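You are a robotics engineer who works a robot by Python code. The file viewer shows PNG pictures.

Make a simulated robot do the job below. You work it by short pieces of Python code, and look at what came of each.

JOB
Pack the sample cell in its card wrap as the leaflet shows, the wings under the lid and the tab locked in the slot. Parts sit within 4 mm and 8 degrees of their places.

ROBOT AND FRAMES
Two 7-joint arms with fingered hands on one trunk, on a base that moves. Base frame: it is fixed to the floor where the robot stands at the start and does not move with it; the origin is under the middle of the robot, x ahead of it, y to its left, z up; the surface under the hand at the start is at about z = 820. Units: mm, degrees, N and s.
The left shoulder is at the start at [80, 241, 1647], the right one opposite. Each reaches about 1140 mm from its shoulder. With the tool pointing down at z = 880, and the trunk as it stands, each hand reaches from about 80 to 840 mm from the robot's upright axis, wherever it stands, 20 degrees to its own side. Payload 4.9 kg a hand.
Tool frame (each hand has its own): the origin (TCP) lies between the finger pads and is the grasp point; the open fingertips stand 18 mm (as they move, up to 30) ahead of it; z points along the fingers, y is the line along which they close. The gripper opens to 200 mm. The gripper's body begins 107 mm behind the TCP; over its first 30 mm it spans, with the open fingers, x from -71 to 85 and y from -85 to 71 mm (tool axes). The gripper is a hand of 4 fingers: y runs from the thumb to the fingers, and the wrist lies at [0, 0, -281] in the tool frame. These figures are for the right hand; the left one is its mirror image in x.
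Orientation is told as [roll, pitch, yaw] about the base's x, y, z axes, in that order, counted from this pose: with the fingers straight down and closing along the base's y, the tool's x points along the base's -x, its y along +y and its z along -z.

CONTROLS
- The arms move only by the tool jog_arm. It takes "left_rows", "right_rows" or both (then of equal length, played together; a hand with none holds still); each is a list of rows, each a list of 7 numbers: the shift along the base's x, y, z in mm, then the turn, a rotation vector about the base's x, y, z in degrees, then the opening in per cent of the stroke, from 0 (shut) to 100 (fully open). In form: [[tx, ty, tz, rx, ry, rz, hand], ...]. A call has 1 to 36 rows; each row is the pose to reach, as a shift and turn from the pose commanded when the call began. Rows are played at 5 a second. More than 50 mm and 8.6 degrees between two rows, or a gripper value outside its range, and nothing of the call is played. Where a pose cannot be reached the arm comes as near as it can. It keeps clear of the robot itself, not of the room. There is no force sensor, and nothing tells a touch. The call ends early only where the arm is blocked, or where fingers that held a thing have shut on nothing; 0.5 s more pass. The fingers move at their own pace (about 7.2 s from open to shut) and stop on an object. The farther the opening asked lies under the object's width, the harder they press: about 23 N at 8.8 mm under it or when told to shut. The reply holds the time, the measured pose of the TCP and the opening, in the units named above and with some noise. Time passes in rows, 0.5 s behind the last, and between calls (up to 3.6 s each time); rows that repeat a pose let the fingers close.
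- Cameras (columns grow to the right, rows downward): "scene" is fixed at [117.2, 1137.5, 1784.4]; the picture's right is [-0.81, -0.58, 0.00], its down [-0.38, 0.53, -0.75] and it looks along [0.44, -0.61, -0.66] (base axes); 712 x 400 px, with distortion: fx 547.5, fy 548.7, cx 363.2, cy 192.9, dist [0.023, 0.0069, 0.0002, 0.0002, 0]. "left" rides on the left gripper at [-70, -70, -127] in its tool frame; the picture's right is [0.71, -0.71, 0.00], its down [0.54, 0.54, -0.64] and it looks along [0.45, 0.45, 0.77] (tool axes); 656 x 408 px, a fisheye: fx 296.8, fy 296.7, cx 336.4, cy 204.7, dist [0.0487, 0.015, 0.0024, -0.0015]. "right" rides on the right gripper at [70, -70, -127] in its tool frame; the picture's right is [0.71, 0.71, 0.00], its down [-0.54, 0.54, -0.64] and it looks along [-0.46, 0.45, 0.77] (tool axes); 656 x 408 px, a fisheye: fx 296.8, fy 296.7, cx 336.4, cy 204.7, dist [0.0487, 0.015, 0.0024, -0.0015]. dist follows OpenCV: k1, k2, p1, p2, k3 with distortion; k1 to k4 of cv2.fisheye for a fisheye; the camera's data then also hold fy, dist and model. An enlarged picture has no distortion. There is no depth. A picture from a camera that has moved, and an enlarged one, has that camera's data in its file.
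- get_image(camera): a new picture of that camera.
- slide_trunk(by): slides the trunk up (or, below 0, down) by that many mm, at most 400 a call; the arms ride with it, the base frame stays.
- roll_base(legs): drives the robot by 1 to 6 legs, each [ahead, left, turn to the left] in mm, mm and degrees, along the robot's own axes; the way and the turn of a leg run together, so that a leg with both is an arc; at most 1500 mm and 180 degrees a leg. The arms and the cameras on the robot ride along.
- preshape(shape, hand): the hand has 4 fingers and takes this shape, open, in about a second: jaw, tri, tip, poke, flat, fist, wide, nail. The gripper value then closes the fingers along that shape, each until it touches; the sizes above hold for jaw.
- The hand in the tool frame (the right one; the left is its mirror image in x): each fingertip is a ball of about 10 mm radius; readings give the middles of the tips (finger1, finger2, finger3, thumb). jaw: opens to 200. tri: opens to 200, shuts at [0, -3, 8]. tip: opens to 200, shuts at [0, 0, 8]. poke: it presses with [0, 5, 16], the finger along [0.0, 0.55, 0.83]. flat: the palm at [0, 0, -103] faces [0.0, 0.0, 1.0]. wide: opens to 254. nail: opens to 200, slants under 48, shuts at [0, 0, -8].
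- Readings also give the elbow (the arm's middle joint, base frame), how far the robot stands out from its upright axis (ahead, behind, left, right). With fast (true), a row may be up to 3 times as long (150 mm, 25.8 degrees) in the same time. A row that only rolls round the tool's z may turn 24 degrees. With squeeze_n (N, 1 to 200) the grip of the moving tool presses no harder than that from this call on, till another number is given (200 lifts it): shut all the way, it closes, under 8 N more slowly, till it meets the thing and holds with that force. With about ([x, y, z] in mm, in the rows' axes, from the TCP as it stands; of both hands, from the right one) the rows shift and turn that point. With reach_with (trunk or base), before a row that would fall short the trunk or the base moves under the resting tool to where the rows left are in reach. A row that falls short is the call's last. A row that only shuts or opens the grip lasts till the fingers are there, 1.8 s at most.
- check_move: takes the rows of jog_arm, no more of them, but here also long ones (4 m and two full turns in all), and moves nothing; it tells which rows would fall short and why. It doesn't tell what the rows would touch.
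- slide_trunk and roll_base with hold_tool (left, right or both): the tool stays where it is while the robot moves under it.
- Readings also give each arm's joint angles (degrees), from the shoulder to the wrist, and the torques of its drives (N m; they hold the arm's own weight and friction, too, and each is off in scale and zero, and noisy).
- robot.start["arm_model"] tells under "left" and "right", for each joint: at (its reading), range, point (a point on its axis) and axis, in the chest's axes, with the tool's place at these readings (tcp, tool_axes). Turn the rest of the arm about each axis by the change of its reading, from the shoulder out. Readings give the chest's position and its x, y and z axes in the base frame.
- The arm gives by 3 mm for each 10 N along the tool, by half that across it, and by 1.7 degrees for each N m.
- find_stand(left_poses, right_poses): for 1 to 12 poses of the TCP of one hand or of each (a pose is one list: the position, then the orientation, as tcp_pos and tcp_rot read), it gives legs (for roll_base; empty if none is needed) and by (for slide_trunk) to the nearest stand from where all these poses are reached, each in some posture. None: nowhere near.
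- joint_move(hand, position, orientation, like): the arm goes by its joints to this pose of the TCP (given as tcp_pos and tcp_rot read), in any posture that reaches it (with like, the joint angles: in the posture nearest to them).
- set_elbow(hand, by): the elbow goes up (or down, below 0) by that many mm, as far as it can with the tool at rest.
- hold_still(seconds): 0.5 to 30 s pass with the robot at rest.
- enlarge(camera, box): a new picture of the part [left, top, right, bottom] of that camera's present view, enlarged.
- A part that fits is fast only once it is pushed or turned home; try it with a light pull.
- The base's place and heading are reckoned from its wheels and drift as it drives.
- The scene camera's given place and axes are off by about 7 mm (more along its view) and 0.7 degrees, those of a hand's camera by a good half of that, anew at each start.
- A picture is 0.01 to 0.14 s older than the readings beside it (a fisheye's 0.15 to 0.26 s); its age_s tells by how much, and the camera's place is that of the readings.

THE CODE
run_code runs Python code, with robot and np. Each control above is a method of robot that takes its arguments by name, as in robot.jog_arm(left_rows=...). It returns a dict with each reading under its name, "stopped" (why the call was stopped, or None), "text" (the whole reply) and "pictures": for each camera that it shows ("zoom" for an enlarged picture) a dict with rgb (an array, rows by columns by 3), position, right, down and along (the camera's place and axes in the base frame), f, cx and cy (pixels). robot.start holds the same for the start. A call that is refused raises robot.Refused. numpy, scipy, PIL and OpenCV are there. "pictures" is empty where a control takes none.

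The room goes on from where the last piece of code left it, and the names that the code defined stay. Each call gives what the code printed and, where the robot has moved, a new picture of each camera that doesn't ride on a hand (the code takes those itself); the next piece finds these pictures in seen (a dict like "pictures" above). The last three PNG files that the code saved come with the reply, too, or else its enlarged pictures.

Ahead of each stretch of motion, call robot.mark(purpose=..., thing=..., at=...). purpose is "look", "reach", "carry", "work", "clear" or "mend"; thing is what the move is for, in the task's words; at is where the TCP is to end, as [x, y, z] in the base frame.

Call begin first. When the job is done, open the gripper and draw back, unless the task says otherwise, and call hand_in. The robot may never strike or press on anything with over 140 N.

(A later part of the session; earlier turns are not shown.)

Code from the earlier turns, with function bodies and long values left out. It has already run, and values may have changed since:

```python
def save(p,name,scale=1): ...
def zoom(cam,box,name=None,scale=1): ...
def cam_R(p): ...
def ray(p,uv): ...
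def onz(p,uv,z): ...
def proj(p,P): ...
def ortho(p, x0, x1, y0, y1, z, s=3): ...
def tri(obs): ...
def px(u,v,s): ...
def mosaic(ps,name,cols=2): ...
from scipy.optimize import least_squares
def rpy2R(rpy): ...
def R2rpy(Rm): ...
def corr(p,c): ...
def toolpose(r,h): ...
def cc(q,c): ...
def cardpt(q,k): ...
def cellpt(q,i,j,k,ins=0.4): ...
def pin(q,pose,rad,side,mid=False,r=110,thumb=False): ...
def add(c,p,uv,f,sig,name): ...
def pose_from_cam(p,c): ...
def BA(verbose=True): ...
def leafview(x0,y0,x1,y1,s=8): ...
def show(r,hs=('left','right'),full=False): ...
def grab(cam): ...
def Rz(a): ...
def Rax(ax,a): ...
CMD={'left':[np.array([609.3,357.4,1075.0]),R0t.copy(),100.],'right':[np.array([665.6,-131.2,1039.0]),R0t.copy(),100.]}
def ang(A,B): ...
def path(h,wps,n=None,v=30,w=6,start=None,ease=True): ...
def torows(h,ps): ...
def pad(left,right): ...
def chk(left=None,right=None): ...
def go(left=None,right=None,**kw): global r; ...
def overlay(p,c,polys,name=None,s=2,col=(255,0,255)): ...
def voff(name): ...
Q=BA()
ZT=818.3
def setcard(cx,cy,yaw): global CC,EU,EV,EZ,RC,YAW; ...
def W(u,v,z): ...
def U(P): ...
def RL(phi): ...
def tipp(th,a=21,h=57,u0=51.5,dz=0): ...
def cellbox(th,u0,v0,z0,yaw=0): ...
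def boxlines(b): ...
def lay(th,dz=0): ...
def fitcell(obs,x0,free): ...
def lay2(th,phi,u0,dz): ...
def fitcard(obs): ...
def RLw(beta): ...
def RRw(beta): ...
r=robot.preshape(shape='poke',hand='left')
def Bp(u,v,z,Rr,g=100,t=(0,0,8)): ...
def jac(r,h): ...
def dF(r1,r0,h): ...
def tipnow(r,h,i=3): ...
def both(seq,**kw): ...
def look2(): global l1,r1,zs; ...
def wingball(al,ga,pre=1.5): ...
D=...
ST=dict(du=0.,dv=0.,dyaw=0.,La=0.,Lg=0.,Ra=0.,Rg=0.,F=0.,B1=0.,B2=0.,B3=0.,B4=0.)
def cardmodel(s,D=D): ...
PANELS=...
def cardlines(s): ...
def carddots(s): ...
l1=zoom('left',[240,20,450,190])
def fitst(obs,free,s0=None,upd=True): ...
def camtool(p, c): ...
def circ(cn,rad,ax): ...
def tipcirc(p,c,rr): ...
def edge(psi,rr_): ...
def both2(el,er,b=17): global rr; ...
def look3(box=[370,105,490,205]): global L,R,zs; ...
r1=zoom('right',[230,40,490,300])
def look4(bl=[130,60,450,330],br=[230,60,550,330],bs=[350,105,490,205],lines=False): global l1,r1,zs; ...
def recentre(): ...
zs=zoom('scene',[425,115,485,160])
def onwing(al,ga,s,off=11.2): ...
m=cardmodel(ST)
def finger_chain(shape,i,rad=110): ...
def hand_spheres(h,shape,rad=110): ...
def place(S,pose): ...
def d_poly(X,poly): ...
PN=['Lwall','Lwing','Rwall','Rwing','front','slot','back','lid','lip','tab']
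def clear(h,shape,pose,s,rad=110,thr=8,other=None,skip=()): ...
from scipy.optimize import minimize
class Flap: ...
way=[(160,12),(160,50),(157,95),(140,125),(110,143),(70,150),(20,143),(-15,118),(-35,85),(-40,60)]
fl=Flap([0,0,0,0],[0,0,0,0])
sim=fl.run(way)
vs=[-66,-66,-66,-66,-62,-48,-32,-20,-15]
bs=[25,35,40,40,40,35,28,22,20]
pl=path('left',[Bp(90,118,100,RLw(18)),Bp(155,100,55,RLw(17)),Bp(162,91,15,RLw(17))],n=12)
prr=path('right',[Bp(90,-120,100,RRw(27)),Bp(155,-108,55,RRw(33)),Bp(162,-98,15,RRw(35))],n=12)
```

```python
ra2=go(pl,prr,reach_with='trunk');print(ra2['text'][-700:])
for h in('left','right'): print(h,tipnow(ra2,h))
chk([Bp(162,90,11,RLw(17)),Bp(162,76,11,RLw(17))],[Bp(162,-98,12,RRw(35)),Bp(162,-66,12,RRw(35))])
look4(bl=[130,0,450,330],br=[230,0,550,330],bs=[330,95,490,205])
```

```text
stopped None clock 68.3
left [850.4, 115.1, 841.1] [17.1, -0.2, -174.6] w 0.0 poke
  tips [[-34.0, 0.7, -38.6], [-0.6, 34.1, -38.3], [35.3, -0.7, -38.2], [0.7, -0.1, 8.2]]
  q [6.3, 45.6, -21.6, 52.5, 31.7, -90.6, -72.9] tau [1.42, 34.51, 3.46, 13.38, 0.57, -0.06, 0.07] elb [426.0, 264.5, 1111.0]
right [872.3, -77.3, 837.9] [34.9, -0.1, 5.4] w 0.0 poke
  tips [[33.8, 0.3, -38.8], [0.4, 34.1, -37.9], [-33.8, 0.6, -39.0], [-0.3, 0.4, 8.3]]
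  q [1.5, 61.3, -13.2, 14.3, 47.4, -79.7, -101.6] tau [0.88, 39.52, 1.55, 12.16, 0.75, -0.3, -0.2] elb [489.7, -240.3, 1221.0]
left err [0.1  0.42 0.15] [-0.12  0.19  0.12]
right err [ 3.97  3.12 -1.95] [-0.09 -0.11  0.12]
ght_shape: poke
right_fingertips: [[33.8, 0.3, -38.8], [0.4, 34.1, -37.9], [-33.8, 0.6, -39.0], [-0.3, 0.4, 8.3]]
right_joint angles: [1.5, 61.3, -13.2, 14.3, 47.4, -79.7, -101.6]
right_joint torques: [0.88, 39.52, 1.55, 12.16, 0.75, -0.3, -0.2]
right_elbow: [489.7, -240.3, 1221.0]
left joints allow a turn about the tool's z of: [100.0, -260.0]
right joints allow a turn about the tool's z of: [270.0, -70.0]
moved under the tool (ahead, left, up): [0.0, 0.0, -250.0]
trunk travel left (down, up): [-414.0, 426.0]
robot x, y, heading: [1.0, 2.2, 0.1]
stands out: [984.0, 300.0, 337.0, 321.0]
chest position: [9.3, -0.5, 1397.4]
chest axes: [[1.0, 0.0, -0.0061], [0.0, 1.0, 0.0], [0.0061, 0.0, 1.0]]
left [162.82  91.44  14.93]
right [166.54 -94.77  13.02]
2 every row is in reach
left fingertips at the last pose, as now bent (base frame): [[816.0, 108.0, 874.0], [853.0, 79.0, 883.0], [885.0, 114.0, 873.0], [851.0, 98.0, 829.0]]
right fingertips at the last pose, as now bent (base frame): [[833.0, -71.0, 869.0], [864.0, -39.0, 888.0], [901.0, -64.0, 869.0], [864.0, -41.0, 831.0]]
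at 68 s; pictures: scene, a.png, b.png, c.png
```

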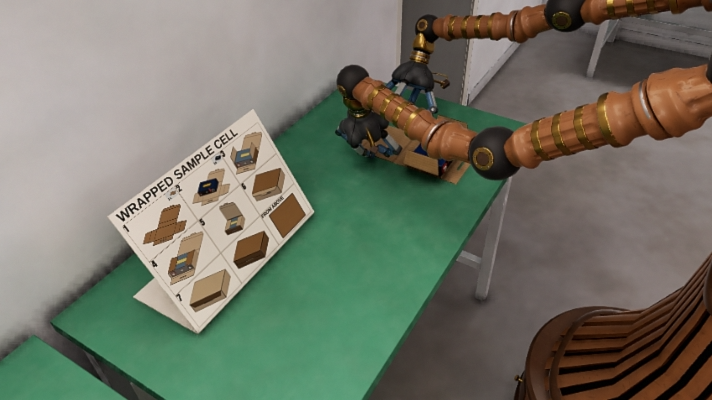

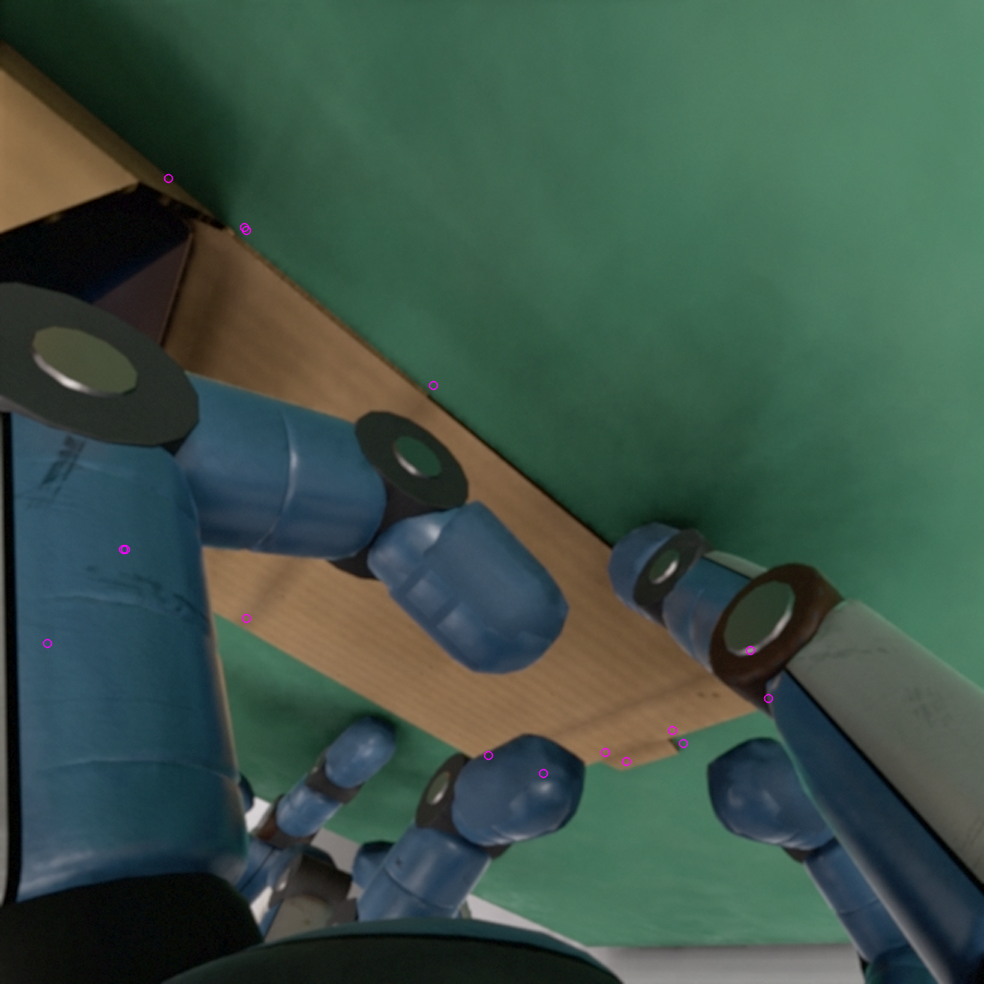

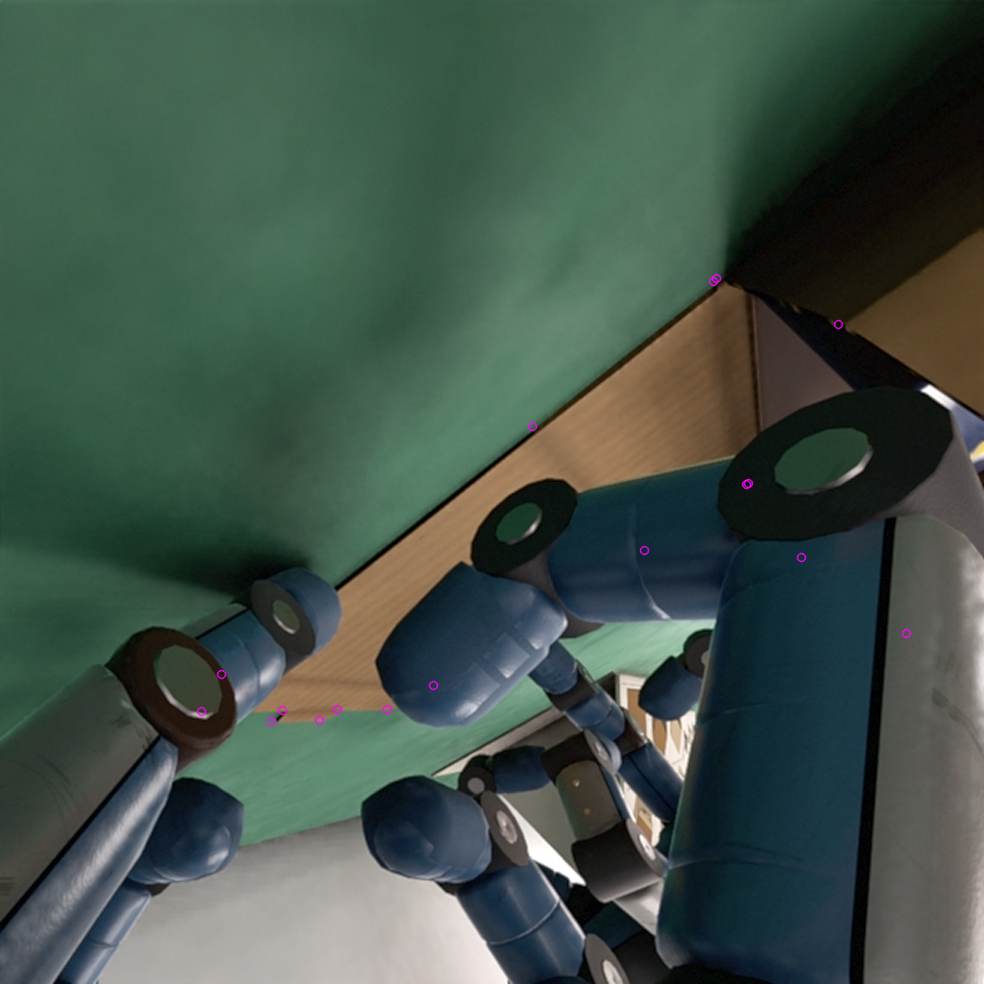

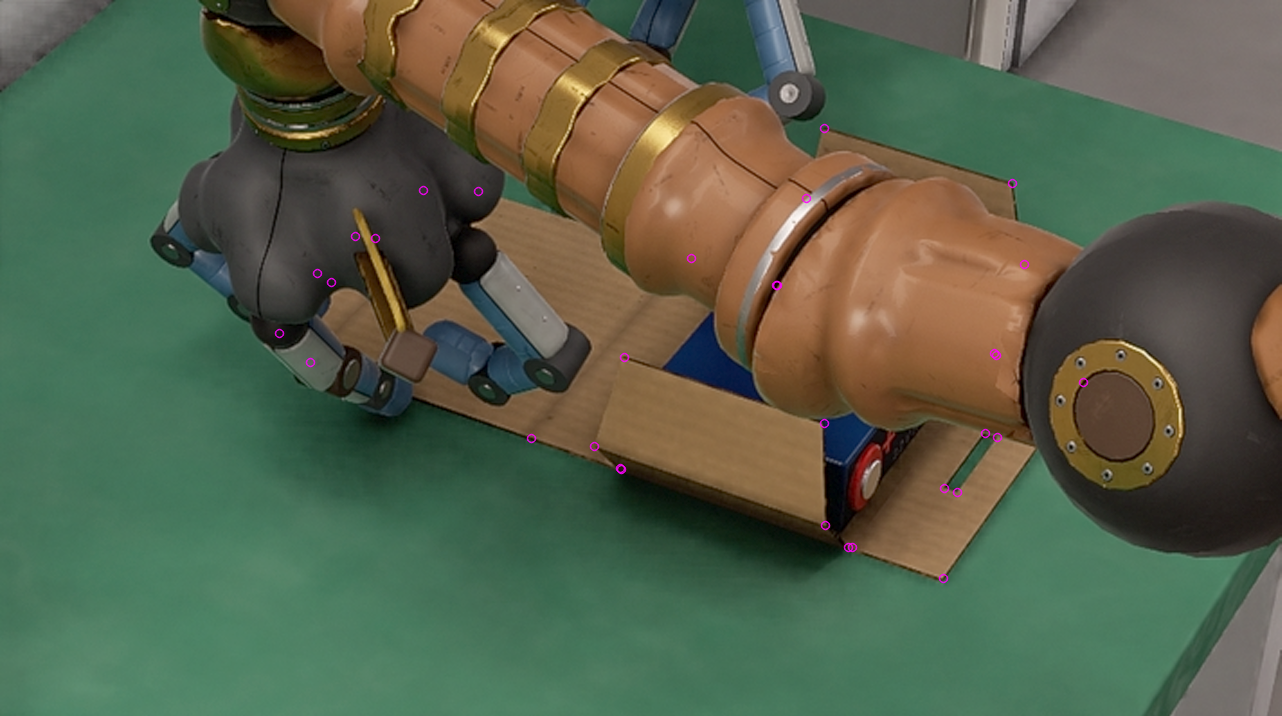

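```python
Q['R0']+=1.3;Q['R1']+=2.2
def locate(p,c,s,pts,t=(0,0,8)):
    m=cardmodel(ST);q0=corr(p,cc(Q,c));h={'L':'left','R':'right'}[c]
    tp,Rm=camtool(p,c);cm=CMD[h][0]+CMD[h][1]@t;b=tp+Rm@t
    def res(y):
        q=dict(q0,position=q0['position']+y)
        return np.r_[np.concatenate([(proj(q,m[k])[0]-px(*uv,s))/p['f']*((m[k]-q['position'])@q['along']) for k,uv in pts.items()]),(b+y-cm)*.5/3]
    o=least_squares(res,[0,0,0]);print(h,'true',U(b+o.x),'cmd',U(cm),'diff',(b+o.x-cm)@RC,'res',o.fun[:-3].round(1));return b+o.x-cm
locate(l1,'L',1.5,{'bLb':(229,229),'Lc_b':(141,181),'tabL':(681,752),'tabR':(620,769),'tabL0':(670,738)})
locate(r1,'R',1.5,{'bRb':(722,283),'Rc_b':(838,326),'Rc_f':(1300,0)} if 0 else {'bRb':(722,283),'Rc_b':(838,326),'tabR':(319,724),'tabL':(272,724)})
```

```text
left true [162.5   89.26  10.45] cmd [162.  91.  15.] diff [ 0.5  -1.74 -4.55] res [-0.3  0.2  0.1 -0.  -0.3 -0.2  1.  -0.2 -0.5  0.1]
right true [165.4  -93.05   9.07] cmd [162. -98.  15.] diff [ 3.4   4.95 -5.93] res [ -0.5  -0.8   1.2  -0.  -20.6   0.8  19.9  -0. ]
at 68 s; pictures: none, as the robot has not moved
```

```python
locate(r1,'R',1.5,{'bRb':(722,283),'Rc_b':(838,326),'tabL':(319,724),'tabR':(272,724)})
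robot.mark(purpose='work',thing='lid of the card wrap',at=Bp(156,77,48,RLw(17))[0].tolist())
rr=go([Bp(162,89,13,RLw(17)),Bp(162,87,11,RLw(17))]);print(tipnow(rr,'left'),dF(rr,ra2,'left'))
```

```text
right true [165.52 -95.52   9.72] cmd [162. -98.  15.] diff [ 3.52  2.48 -5.28] res [-0.6 -0.1  0.7  0.6 -0.  -0.7 -0.1  0.1]
stopped None clock 69.0
left [850.9, 113.3, 837.8] [17.1, -0.2, -174.6] w 0.0 poke
  tips [[-34.0, 0.7, -38.6], [-0.6, 34.1, -38.3], [35.3, -0.7, -38.2], [-0.5, 1.7, 6.6]]
  q [5.9, 45.8, -21.6, 51.8, 31.7, -90.1, -72.9] tau [-0.14, 31.71, 2.95, 12.35, 0.68, 0.16, 0.03] elb [428.0, 260.6, 1111.5]
left err [0.23 2.61 0.85] [-0.12  0.19  0.12]
[161.96  88.35  13.69] [-0.65  2.05  3.98]
at 69 s; pictures: scene
```

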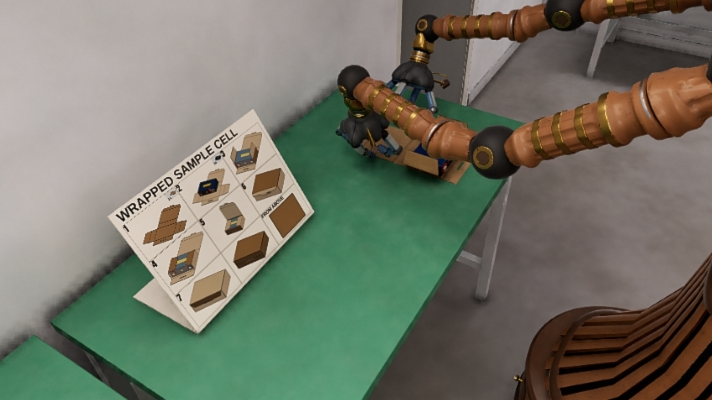

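```python
rr=go([Bp(162,v,z,RLw(17)) for v,z in[(84,11.8),(81,11.8),(78.5,12),(76.5,12.5),(75.5,15),(75.3,19),(75.3,24)]]);print(tipnow(rr,'left'),dF(rr,ra2,'left'))
l1=zoom('left',[130,0,450,330]);zs=zoom('scene',[330,95,490,205]);overlay(l1,'L',carddots(ST),'a.png',1.2);overlay(zs,'S',carddots(ST),'c.png',1.5);
```

```text
stopped None clock 70.9
left [851.8, 99.5, 848.6] [17.0, -0.1, -174.6] w 0.0 poke
  tips [[-34.0, 0.7, -38.6], [-0.6, 34.1, -38.3], [35.3, -0.7, -38.2], [0.5, -1.1, 8.3]]
  q [5.1, 46.2, -21.6, 52.7, 31.7, -91.0, -71.5] tau [-0.28, 34.58, 4.36, 13.72, 1.22, 0.29, -0.04] elb [429.0, 257.5, 1112.3]
left err [ 0.06  0.46 -1.35] [-0.01  0.1   0.12]
[162.59  76.72  22.04] [-0.49  2.35 -0.27]
at 71 s; pictures: scene, a.png, c.png
```

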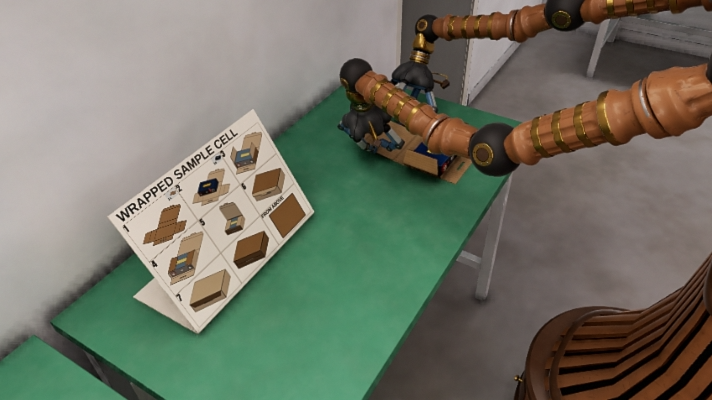

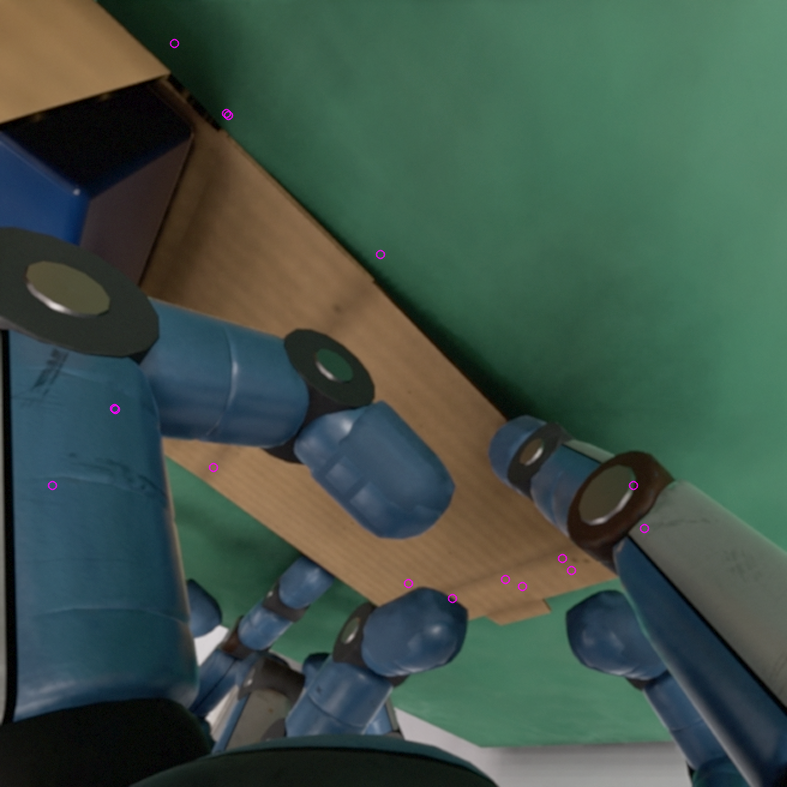

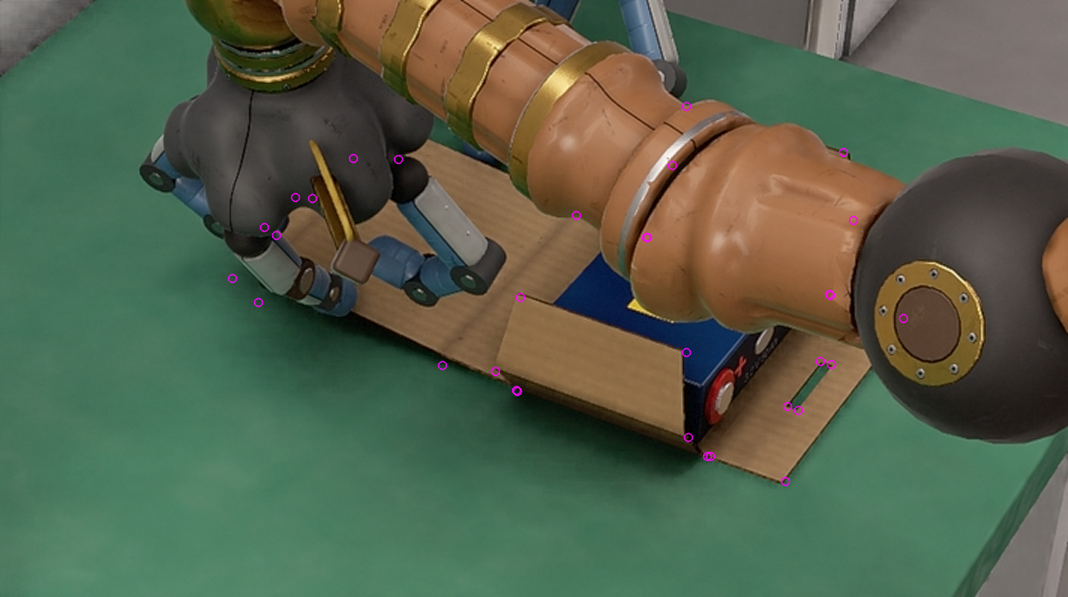

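```python
pl=[Bp(u,75.1,z,RLw(17)) for u,z in[(160.5,31),(158.8,38),(157,44),(155.6,48)]]
prr=[list(CMD['right'])]*2+[Bp(u,v,15,RRw(35)) for u,v in[(161,-97),(160,-92),(159,-84),(158,-77),(158,-73)]]
rr=go(pl,prr);print(tipnow(rr,'left'),dF(rr,ra2,'left'),tipnow(rr,'right'))
ST.update(B1=14,B2=8,dyaw=-1.3,dv=-1);look4(bl=[130,0,450,330],br=[230,0,550,330],bs=[330,95,490,205])
```

```text
stopped None clock 73.0
left [844.1, 97.2, 873.7] [17.1, -0.1, -174.5] w 0.0 poke
  tips [[-34.0, 0.7, -38.6], [-0.6, 34.1, -38.3], [35.3, -0.7, -38.2], [-0.6, -0.4, 8.7]]
  q [5.7, 45.4, -21.5, 57.6, 31.7, -94.7, -69.8] tau [0.68, 34.05, 3.79, 14.0, 0.57, -0.02, 0.12] elb [427.6, 261.4, 1111.7]
right [863.6, -52.1, 838.4] [34.8, 0.1, 5.4] w 0.0 poke
  tips [[33.8, 0.3, -38.8], [0.4, 34.1, -37.9], [-33.8, 0.6, -39.0], [-0.5, -0.9, 9.1]]
  q [1.5, 55.1, -14.9, 27.3, 47.3, -83.0, -95.0] tau [0.28, 37.54, 3.59, 12.4, 1.44, -0.49, -0.14] elb [470.8, -242.4, 1171.2]
left err [-1.29 -1.05 -0.25] [-0.11  0.09  0.22]
right err [ 1.55  3.8  -1.45] [-0.21  0.08  0.12]
[153.61  74.33  46.97] [-0.05  0.56  0.08] [160.37 -69.5   12.11]
at 73 s; pictures: scene, a.png, b.png, c.png
```

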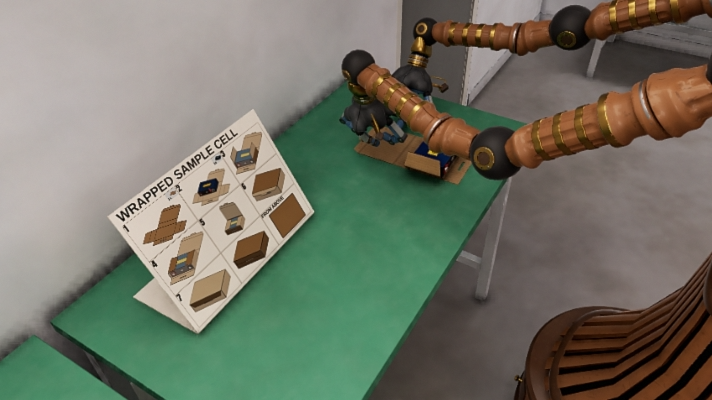

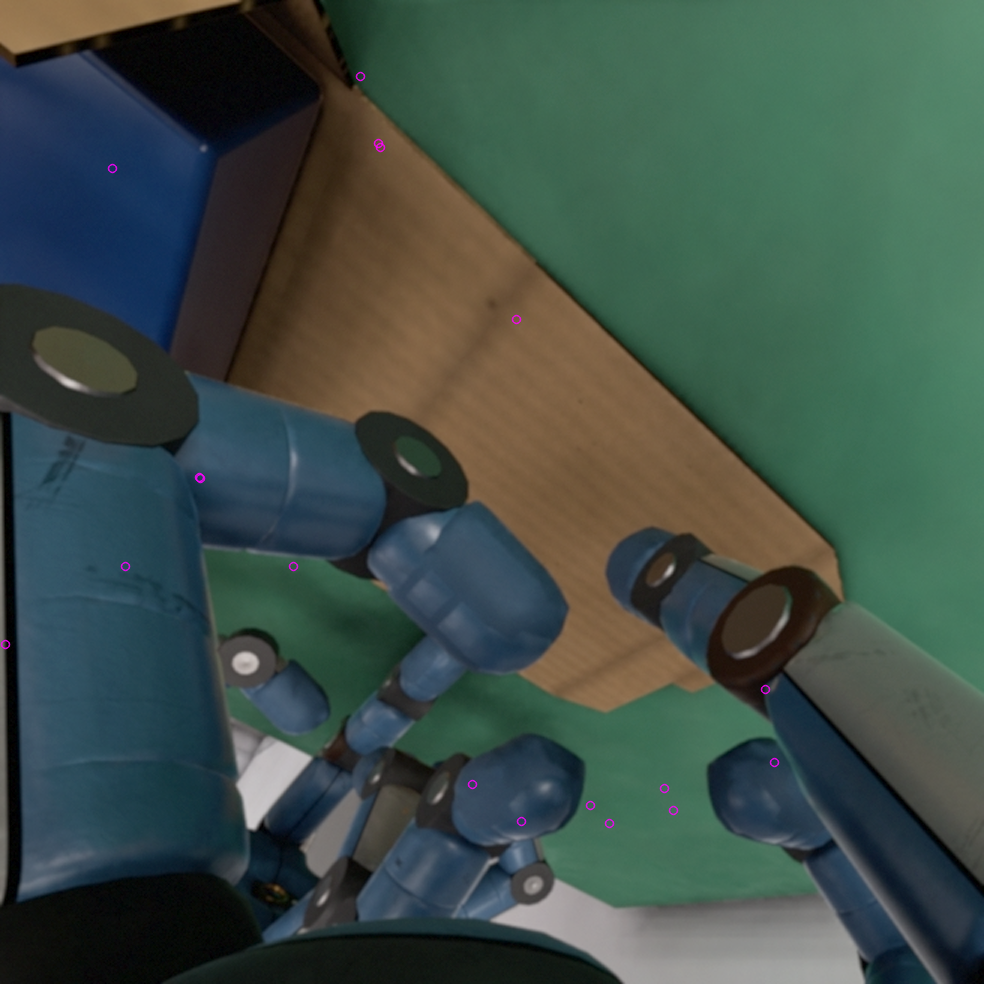

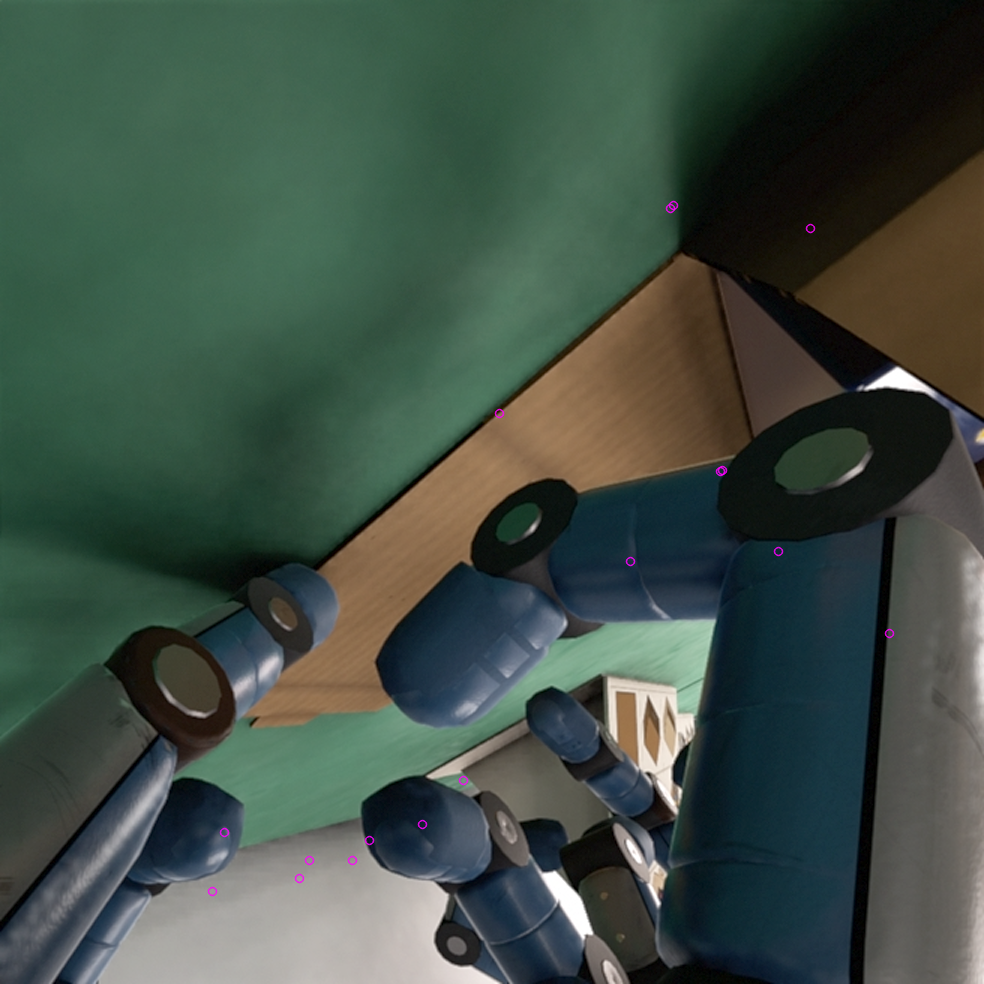

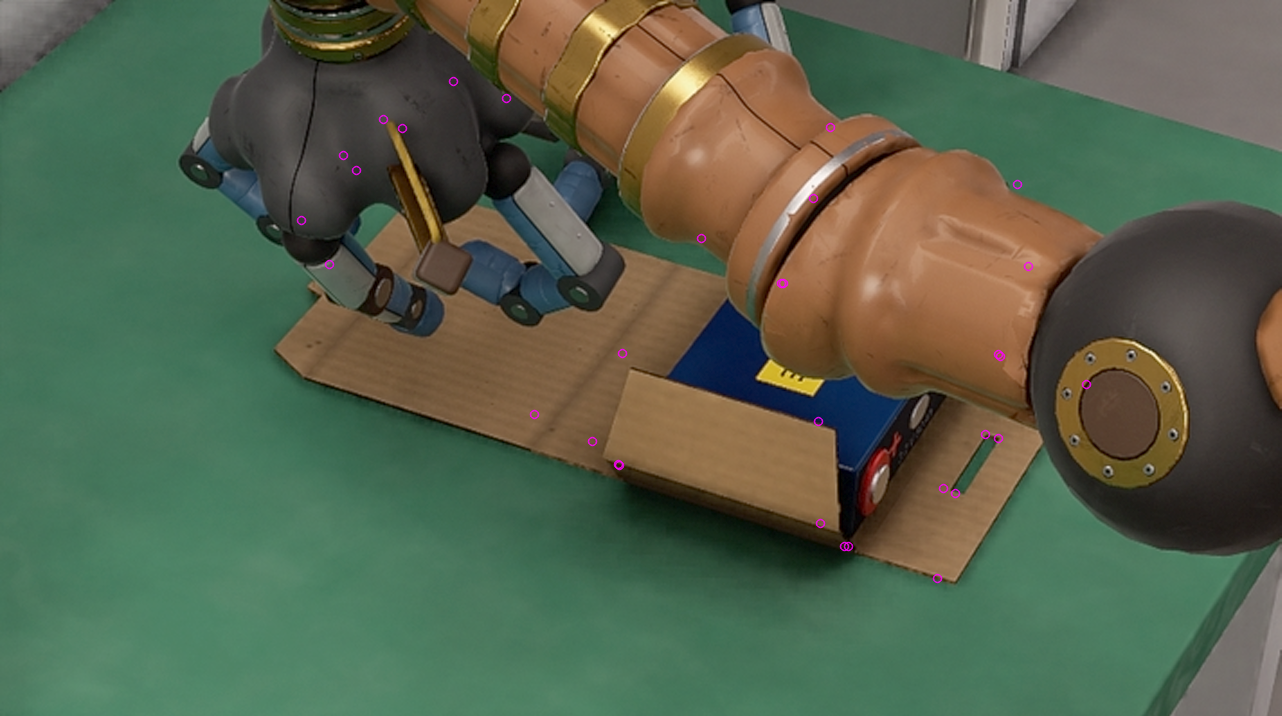

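```python
ST.update(B1=0,B2=0,dyaw=3,dv=0)
pL={'bLb':(354,87),'lidL':(836,549),'lipR':(608,712),'tabR':(693,693),'Lw_b':(17,63)};pR={'bRb':(682,251),'Rc_b':(795,293),'tabL':(297,727),'tabR':(249,728)}
fitst([(zs,'S',1.8,{'lipL':(274,349),'lidL':(304,378),'fL':(955,582),'Lc_b':(604,456),'Lw_f':(836,431),'Lw_b':(633,368),'tabL':(309,288)}),(r1,'R',1.5,pR),(l1,'L',1.5,pL)],['du','dv','dyaw','La','Lg'])
recentre();locate(l1,'L',1.5,pL);locate(r1,'R',1.5,pR);print(CC,YAW)
```

```text
{'du': -2.48, 'dv': 3.6, 'dyaw': 2.15, 'La': 49.15, 'Lg': 50.7} res [ 0.3  0.5  1.4  0.2 -0.1 -0.2 -0.8  0.3 -0.3 -0.7 -0.7 -0.1  0.1  0.1 -0.5 -0.1  0.4  0.7  1.1 -1.1 -1.1  0.1  0.3  0.4 -0.2 -0.5 -0.4  0.   0.5 -0.6 -0.1  0.1] voff [ 0.1 -0.  -0.3 -0.6 -0.7 -4.8 -0.1  0.9 -3.9]
left true [160.77  62.87  42.55] cmd [160.65  65.52  48.  ] diff [ 0.12 -2.65 -5.45] res [ 0.2  0.4 -0.1 -0.4 -0.4  0.2  0.6 -0.5 -0.3  0.1]
right true [159.84 -79.39  10.  ] cmd [157.49 -82.57  15.  ] diff [ 2.35  3.18 -5.  ] res [-0.4 -0.1  0.5  0.7  1.  -0.9 -1.2  0.2]
[694.77  10.18 818.3 ] 7.43
at 73 s; pictures: none, as the robot has not moved
```

```python
robot.mark(purpose='mend',thing='lid of the card wrap',at=Bp(156,78,46,RLw(17))[0].tolist())
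pl=path('left',[Bp(160,86,28,RLw(17)),Bp(160,90,13,RLw(17))],n=5)+[Bp(160,v,z,RLw(17)) for v,z in[(87,11.8),(84,11.8),(81,11.8),(79,12.3),(78,15),(77.7,19),(77.7,25)]]
prr=[Bp(157.5,-82.6,14.5,RRw(35))]*7+[Bp(157.5,v,z,RRw(35)) for v,z in[(-82,14),(-81,14.5),(-80,17),(-80,21),(-80,27)]]
rr=go(pl,prr)
for h in('left','right'): print(h,tipnow(rr,h),dF(rr,ra2,h))
ST.update(B1=4,B2=2.5);l1=zoom('left',[130,0,450,330]);zs=zoom('scene',[330,95,490,205]);overlay(l1,'L',carddots(ST),'a.png',1.2);overlay(zs,'S',carddots(ST),'c.png',1.5);
```

```text
stopped None clock 76.0
left [842.2, 111.3, 850.8] [16.7, -0.1, -172.6] w 0.0 poke
  tips [[-34.0, 0.7, -38.6], [-0.6, 34.1, -38.3], [35.3, -0.7, -38.2], [0.1, -1.6, 7.8]]
  q [6.4, 44.0, -21.4, 56.9, 30.7, -92.6, -69.5] tau [-0.5, 33.68, 4.19, 13.97, 0.98, 0.23, 0.08] elb [420.1, 263.0, 1098.0]
right [864.5, -50.4, 850.3] [34.8, 0.1, 7.4] w 0.0 poke
  tips [[33.8, 0.3, -38.8], [0.4, 34.1, -37.9], [-33.8, 0.6, -39.0], [0.2, -0.6, 8.3]]
  q [0.1, 57.3, -10.9, 24.3, 44.3, -84.3, -97.6] tau [1.3, 39.67, 1.97, 12.95, 0.82, -0.22, -0.11] elb [479.4, -231.3, 1190.3]
left err [-0.88  1.06 -0.15] [ 0.28  0.14 -0.03]
right err [ 2.61  2.93 -1.55] [-0.21  0.07 -0.03]
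left [159.35  80.5   24.57] [-0.4   2.24  0.54]
right [160.26 -77.78  24.84] [-0.3   0.35 -0.68]
at 76 s; pictures: scene, a.png, c.png
```

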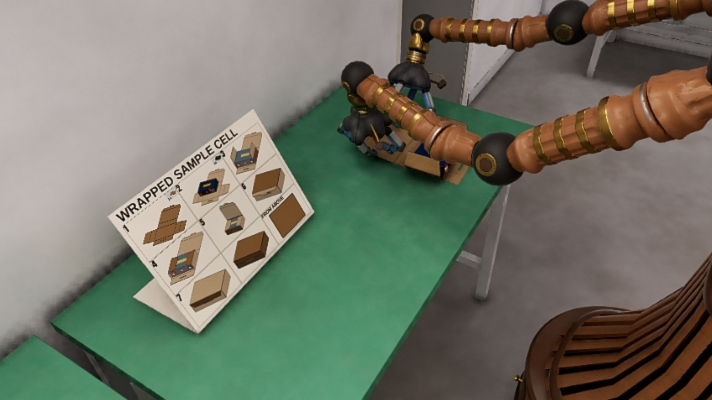

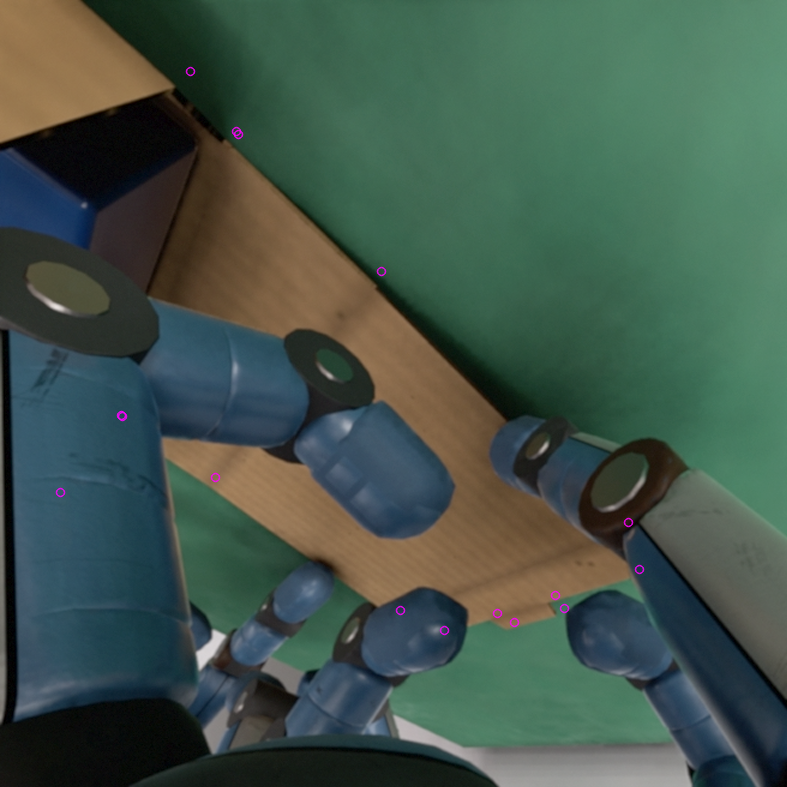

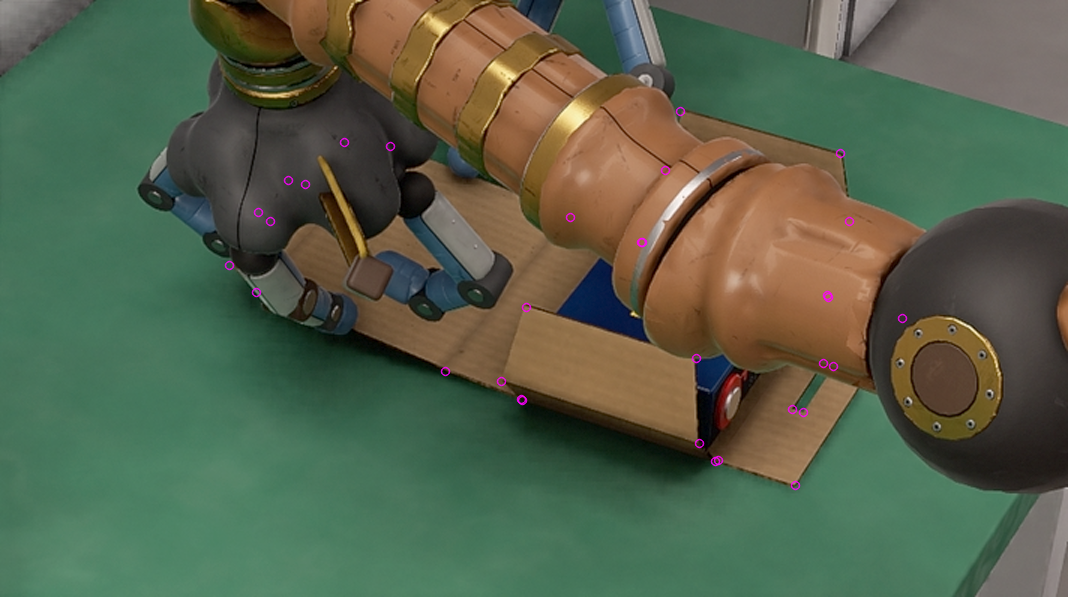

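```python
pl=[Bp(u,v,z,RLw(17)) for u,v,z in[(159.8,76.7,29),(159,76.2,34),(158,76,39),(157,76,43)]]
prr=[Bp(u,v,z,RRw(35)) for u,v,z in[(157.3,-78.5,31),(156.5,-78,36),(155.5,-78,41),(154.5,-78,45),(154.5,-85,45),(155,-94,41),(156,-98,31),(157,-97,21),(157,-95,15.5)]]
rr=go(pl,prr)
for h in('left','right'): print(h,tipnow(rr,h),dF(rr,ra2,h))
ST.update(B1=12,B2=7);r1=zoom('right',[230,0,550,330]);zs=zoom('scene',[330,95,490,205]);overlay(r1,'R',carddots(ST),'a.png',1.2);overlay(zs,'S',carddots(ST),'c.png',1.5);
```

```text
stopped None clock 78.6
left [840.7, 109.2, 869.4] [16.8, -0.1, -172.6] w 0.0 poke
  tips [[-34.0, 0.7, -38.6], [-0.6, 34.1, -38.3], [35.3, -0.7, -38.2], [0.3, 0.1, 7.8]]
  q [6.6, 43.8, -21.3, 59.8, 30.7, -94.9, -68.3] tau [1.12, 33.91, 3.87, 13.08, 0.6, 0.03, 0.0] elb [418.0, 267.1, 1099.6]
right [867.3, -65.0, 839.3] [34.9, 0.2, 7.5] w 0.0 poke
  tips [[33.8, 0.3, -38.8], [0.4, 34.1, -37.9], [-33.8, 0.6, -39.0], [0.2, -0.6, 8.3]]
  q [-0.2, 63.6, -12.6, 9.5, 47.3, -78.8, -104.2] tau [2.25, 38.74, 2.03, 12.03, 0.52, -0.53, -0.07] elb [496.7, -230.3, 1235.4]
left err [0.37 1.04 0.45] [ 0.19  0.12 -0.03]
right err [ 3.97  3.27 -1.05] [-0.13  0.19  0.07]
left [157.79  76.97  43.66] [-0.28  0.38  0.74]
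right [161.12 -92.6   13.85] [ 1.07  1.43 -0.49]
at 79 s; pictures: scene, a.png, c.png
```

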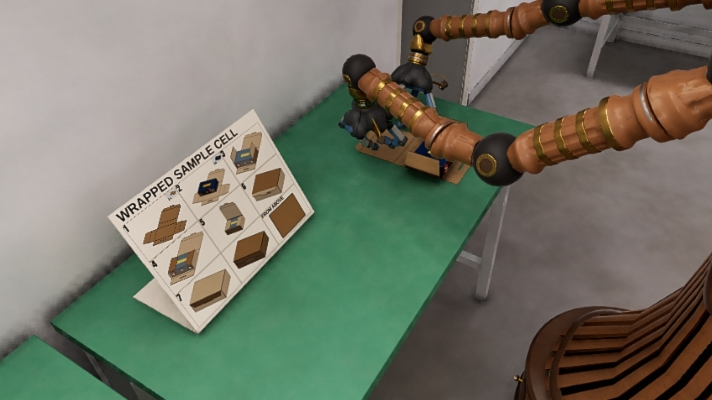

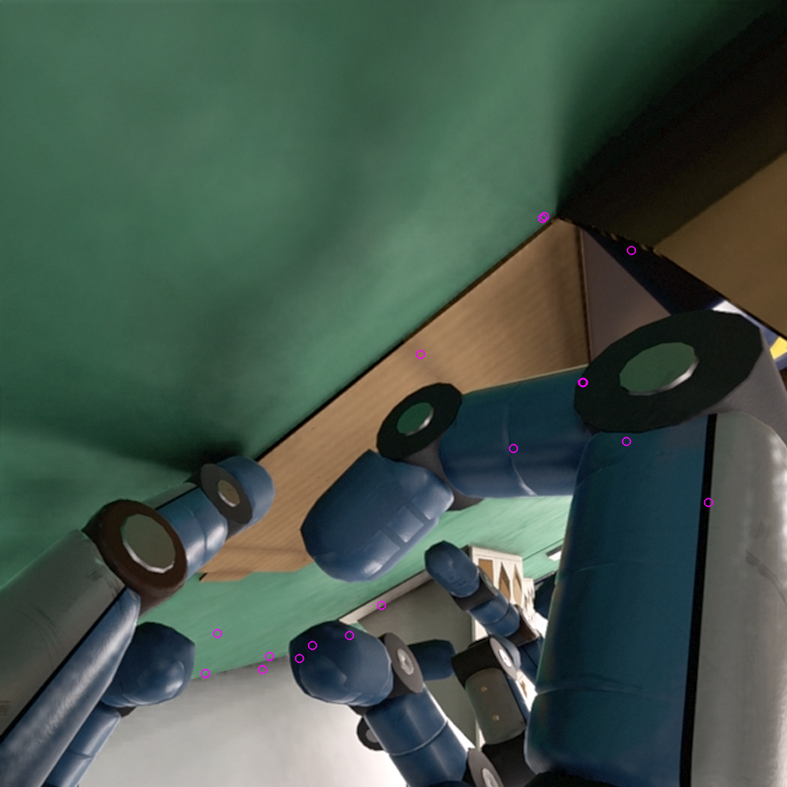

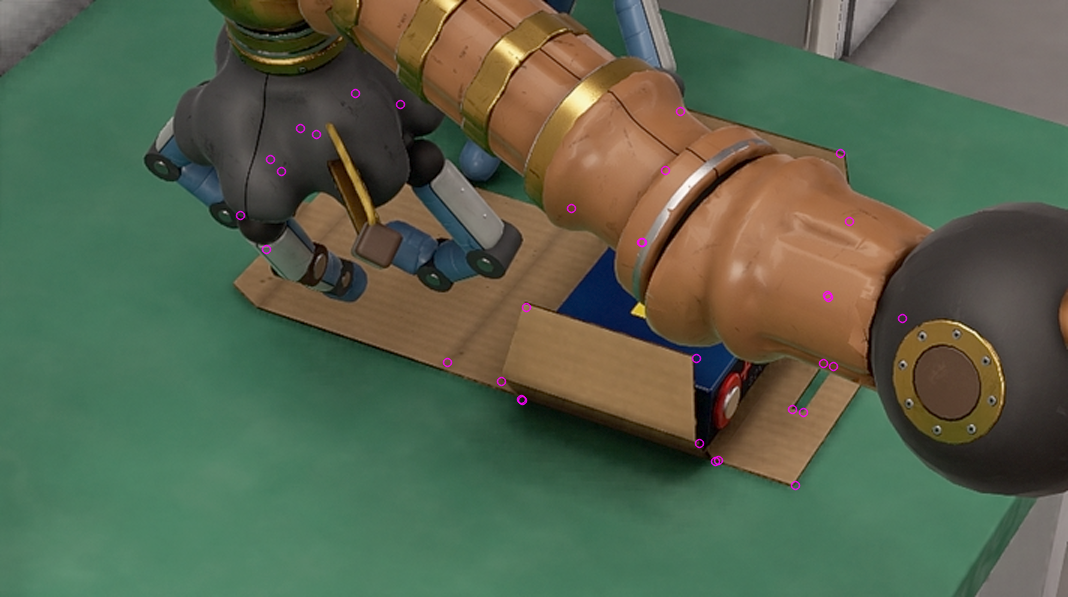

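```python
ST.update(B1=0,B2=0)
pR={'bRb':(556,216),'Rc_b':(654,248),'tabL':(240,581),'tabR':(200,582)}
fitst([(zs,'S',1.5,{'lipL':(233,284),'lidL':(258,308),'fL':(795,484),'Lc_b':(503,376),'Lw_f':(692,357),'Lw_b':(528,303)}),(r1,'R',1.2,pR)],['du','dv','dyaw'])
recentre();locate(r1,'R',1.2,pR);print(CC,YAW,U(CMD['left'][0]))
def nailL(u,v,z,t):
    Rr=Rax(EV,-t)@RLw(17);a=np.radians(t);return Bp(u-11.5*np.sin(a),v,z-11.5*(1-np.cos(a)),Rr)
print(clear('left','poke',nailL(171,76,41,13),dict(ST,B1=10,B2=6),thr=12))
```

```text
{'du': -0.27, 'dv': -2.28, 'dyaw': -0.96} res [ 0.1  0.7  0.8  0.7 -0.5 -0.4 -0.7  0.2  1.2 -0.8 -1.  -0.2  0.5  0.4  0.5  0.8 -0.7 -1.1 -0.4 -0.8] voff [ 0.1  0.  -0.1 -0.   0.  -0.  -0.5 -0.2 -4.7]
right true [162.81 -87.27  11.19] cmd [158.8  -90.07  15.5 ] diff [ 4.01  2.81 -4.31] res [ 0.5  0.5  0.6  1.  -0.7 -0.9 -0.4 -0.6]
[694.8    7.89 818.3 ] 6.47 [155.9   83.24  50.65]
['f1.0-Lwing 7', 'f1.1-Lwing 7', 'th.2-lid 1']
at 79 s; pictures: none, as the robot has not moved
```

```python
pl=path('left',[Bp(168,88,26,RLw(17)),Bp(173,89,13,RLw(17))],n=4)+[Bp(173,v,z,RLw(17)) for v,z in[(86,11.7),(83,11.7),(80.5,11.7),(78.5,12.3),(77.6,15)]]
pl+=[nailL(*a) for a in[(172.9,77.4,20,3),(172.3,77.2,27,7),(171.3,77,34,10),(170,76.8,41,13)]]
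prr=[Bp(157,-95,15.5,RRw(34))]+[Bp(155,-100,15.5,RRw(33))]*11+[Bp(155,v,14.8,RRw(33)) for v in(-97,-91,-87)]
rr=go(pl,prr)
for h in('left','right'): print(h,tipnow(rr,h),dF(rr,ra2,h))
ST.update(B1=10,B2=6);r1=zoom('right',[230,0,550,330]);zs=zoom('scene',[330,95,490,205]);overlay(r1,'R',carddots(ST),'a.png',1.2);overlay(zs,'S',carddots(ST),'c.png',1.5);
```

```text
stopped None clock 82.6
left [848.3, 106.1, 866.8] [17.2, 13.0, -173.5] w 0.0 poke
  tips [[-34.0, 0.7, -38.6], [-0.6, 34.1, -38.3], [35.3, -0.7, -38.2], [0.3, 0.1, 7.8]]
  q [8.8, 36.5, -23.2, 71.9, 25.6, -87.3, -70.3] tau [1.09, 30.35, 4.11, 14.6, 0.28, 0.4, 0.11] elb [376.6, 268.9, 1061.6]
right [858.3, -62.7, 840.3] [33.2, -0.1, 6.6] w 0.0 poke
  tips [[33.8, 0.3, -38.8], [0.4, 34.1, -37.9], [-33.8, 0.6, -39.0], [0.2, -0.6, 8.3]]
  q [1.5, 53.5, -12.2, 31.3, 42.9, -85.7, -94.8] tau [1.07, 38.39, 2.42, 12.45, 1.02, -0.04, -0.12] elb [459.7, -242.7, 1162.4]
left err [-2.22  0.91  0.34] [-0.19 -0.02 -0.01]
right err [-0.81  2.72  0.49] [ 0.21 -0.08  0.13]
left [165.55  77.89  41.34] [-2.17  0.89  3.31]
right [154.31 -84.52  14.73] [-0.8  -0.44  0.41]
at 83 s; pictures: scene, a.png, c.png
```

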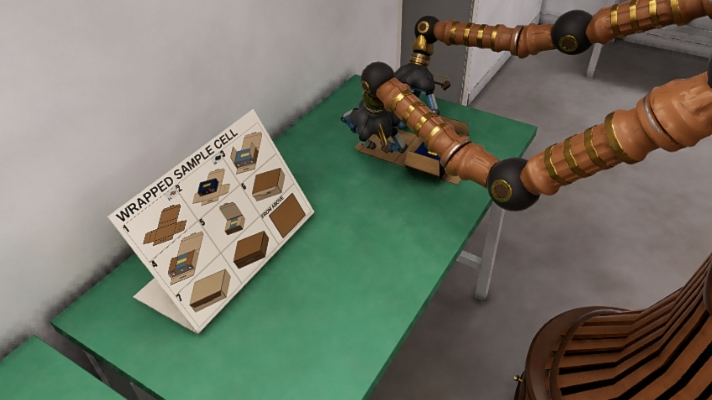

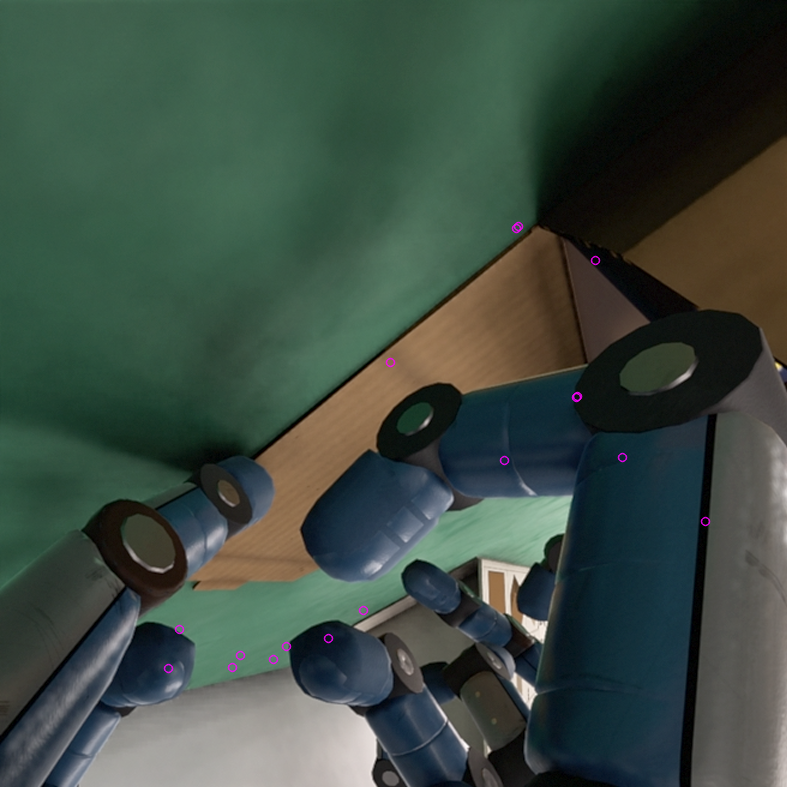

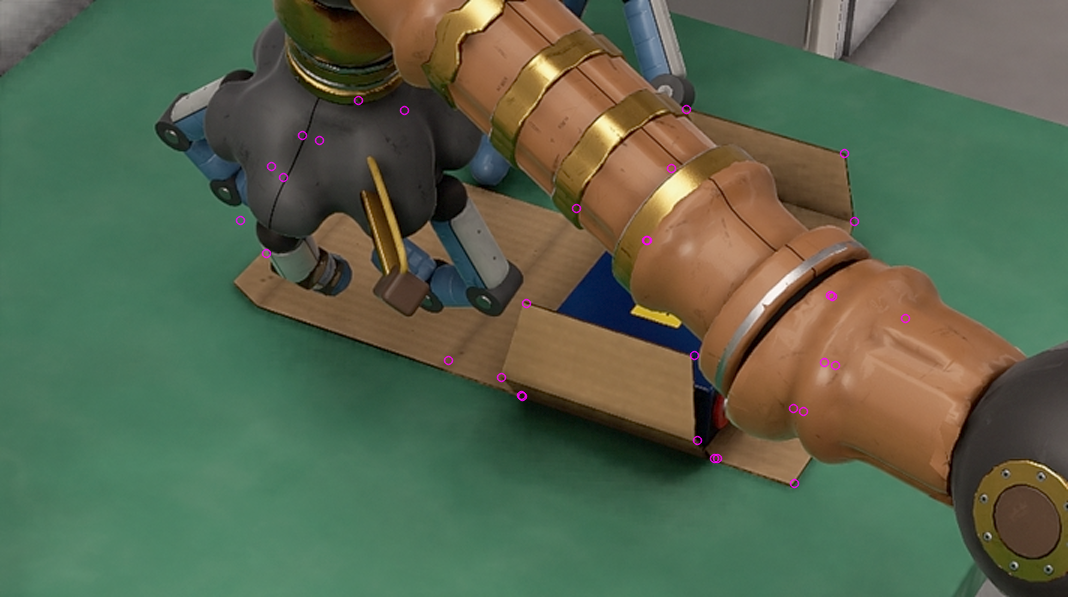

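```python
pl=path('left',[Bp(162,87,24,RLw(17)),Bp(160,89,11,RLw(17))],n=6)
prr=path('right',[Bp(156,-97,15,RRw(30))],n=4)
rr=go(pl,prr)
for h in('left','right'): print(h,tipnow(rr,h),dF(rr,ra2,h))
ST.update(B1=0,B2=0);l1=zoom('left',[130,0,450,330]);overlay(l1,'L',carddots(ST),'a.png',1.5);
```

```text
stopped None clock 84.2
left [843.2, 117.4, 836.8] [17.1, -0.1, -173.6] w 0.0 poke
  tips [[-34.0, 0.7, -38.6], [-0.6, 34.1, -38.3], [35.3, -0.7, -38.2], [0.2, 1.1, 6.5]]
  q [6.7, 44.1, -21.2, 54.9, 31.0, -91.3, -71.9] tau [0.79, 32.36, 3.55, 13.15, 0.47, -0.05, 0.02] elb [419.0, 265.5, 1105.6]
right [859.5, -71.0, 840.7] [30.1, 0.1, 6.6] w 0.0 poke
  tips [[33.8, 0.3, -38.8], [0.4, 34.1, -37.9], [-33.8, 0.6, -39.0], [0.2, -0.6, 8.3]]
  q [1.8, 53.0, -13.6, 33.4, 40.9, -86.5, -93.1] tau [1.11, 37.81, 3.02, 12.54, 0.76, -0.09, -0.18] elb [462.3, -244.8, 1160.7]
left err [-0.29  0.73 -0.15] [-0.11  0.09 -0.07]
right err [-1.69  3.89  0.47] [0.09 0.11 0.13]
left [159.98  89.13  12.61] [-0.1   0.61  2.2 ]
right [154.54 -93.3   14.92] [-0.67 -0.09  0.87]
at 84 s; pictures: scene, a.png
```

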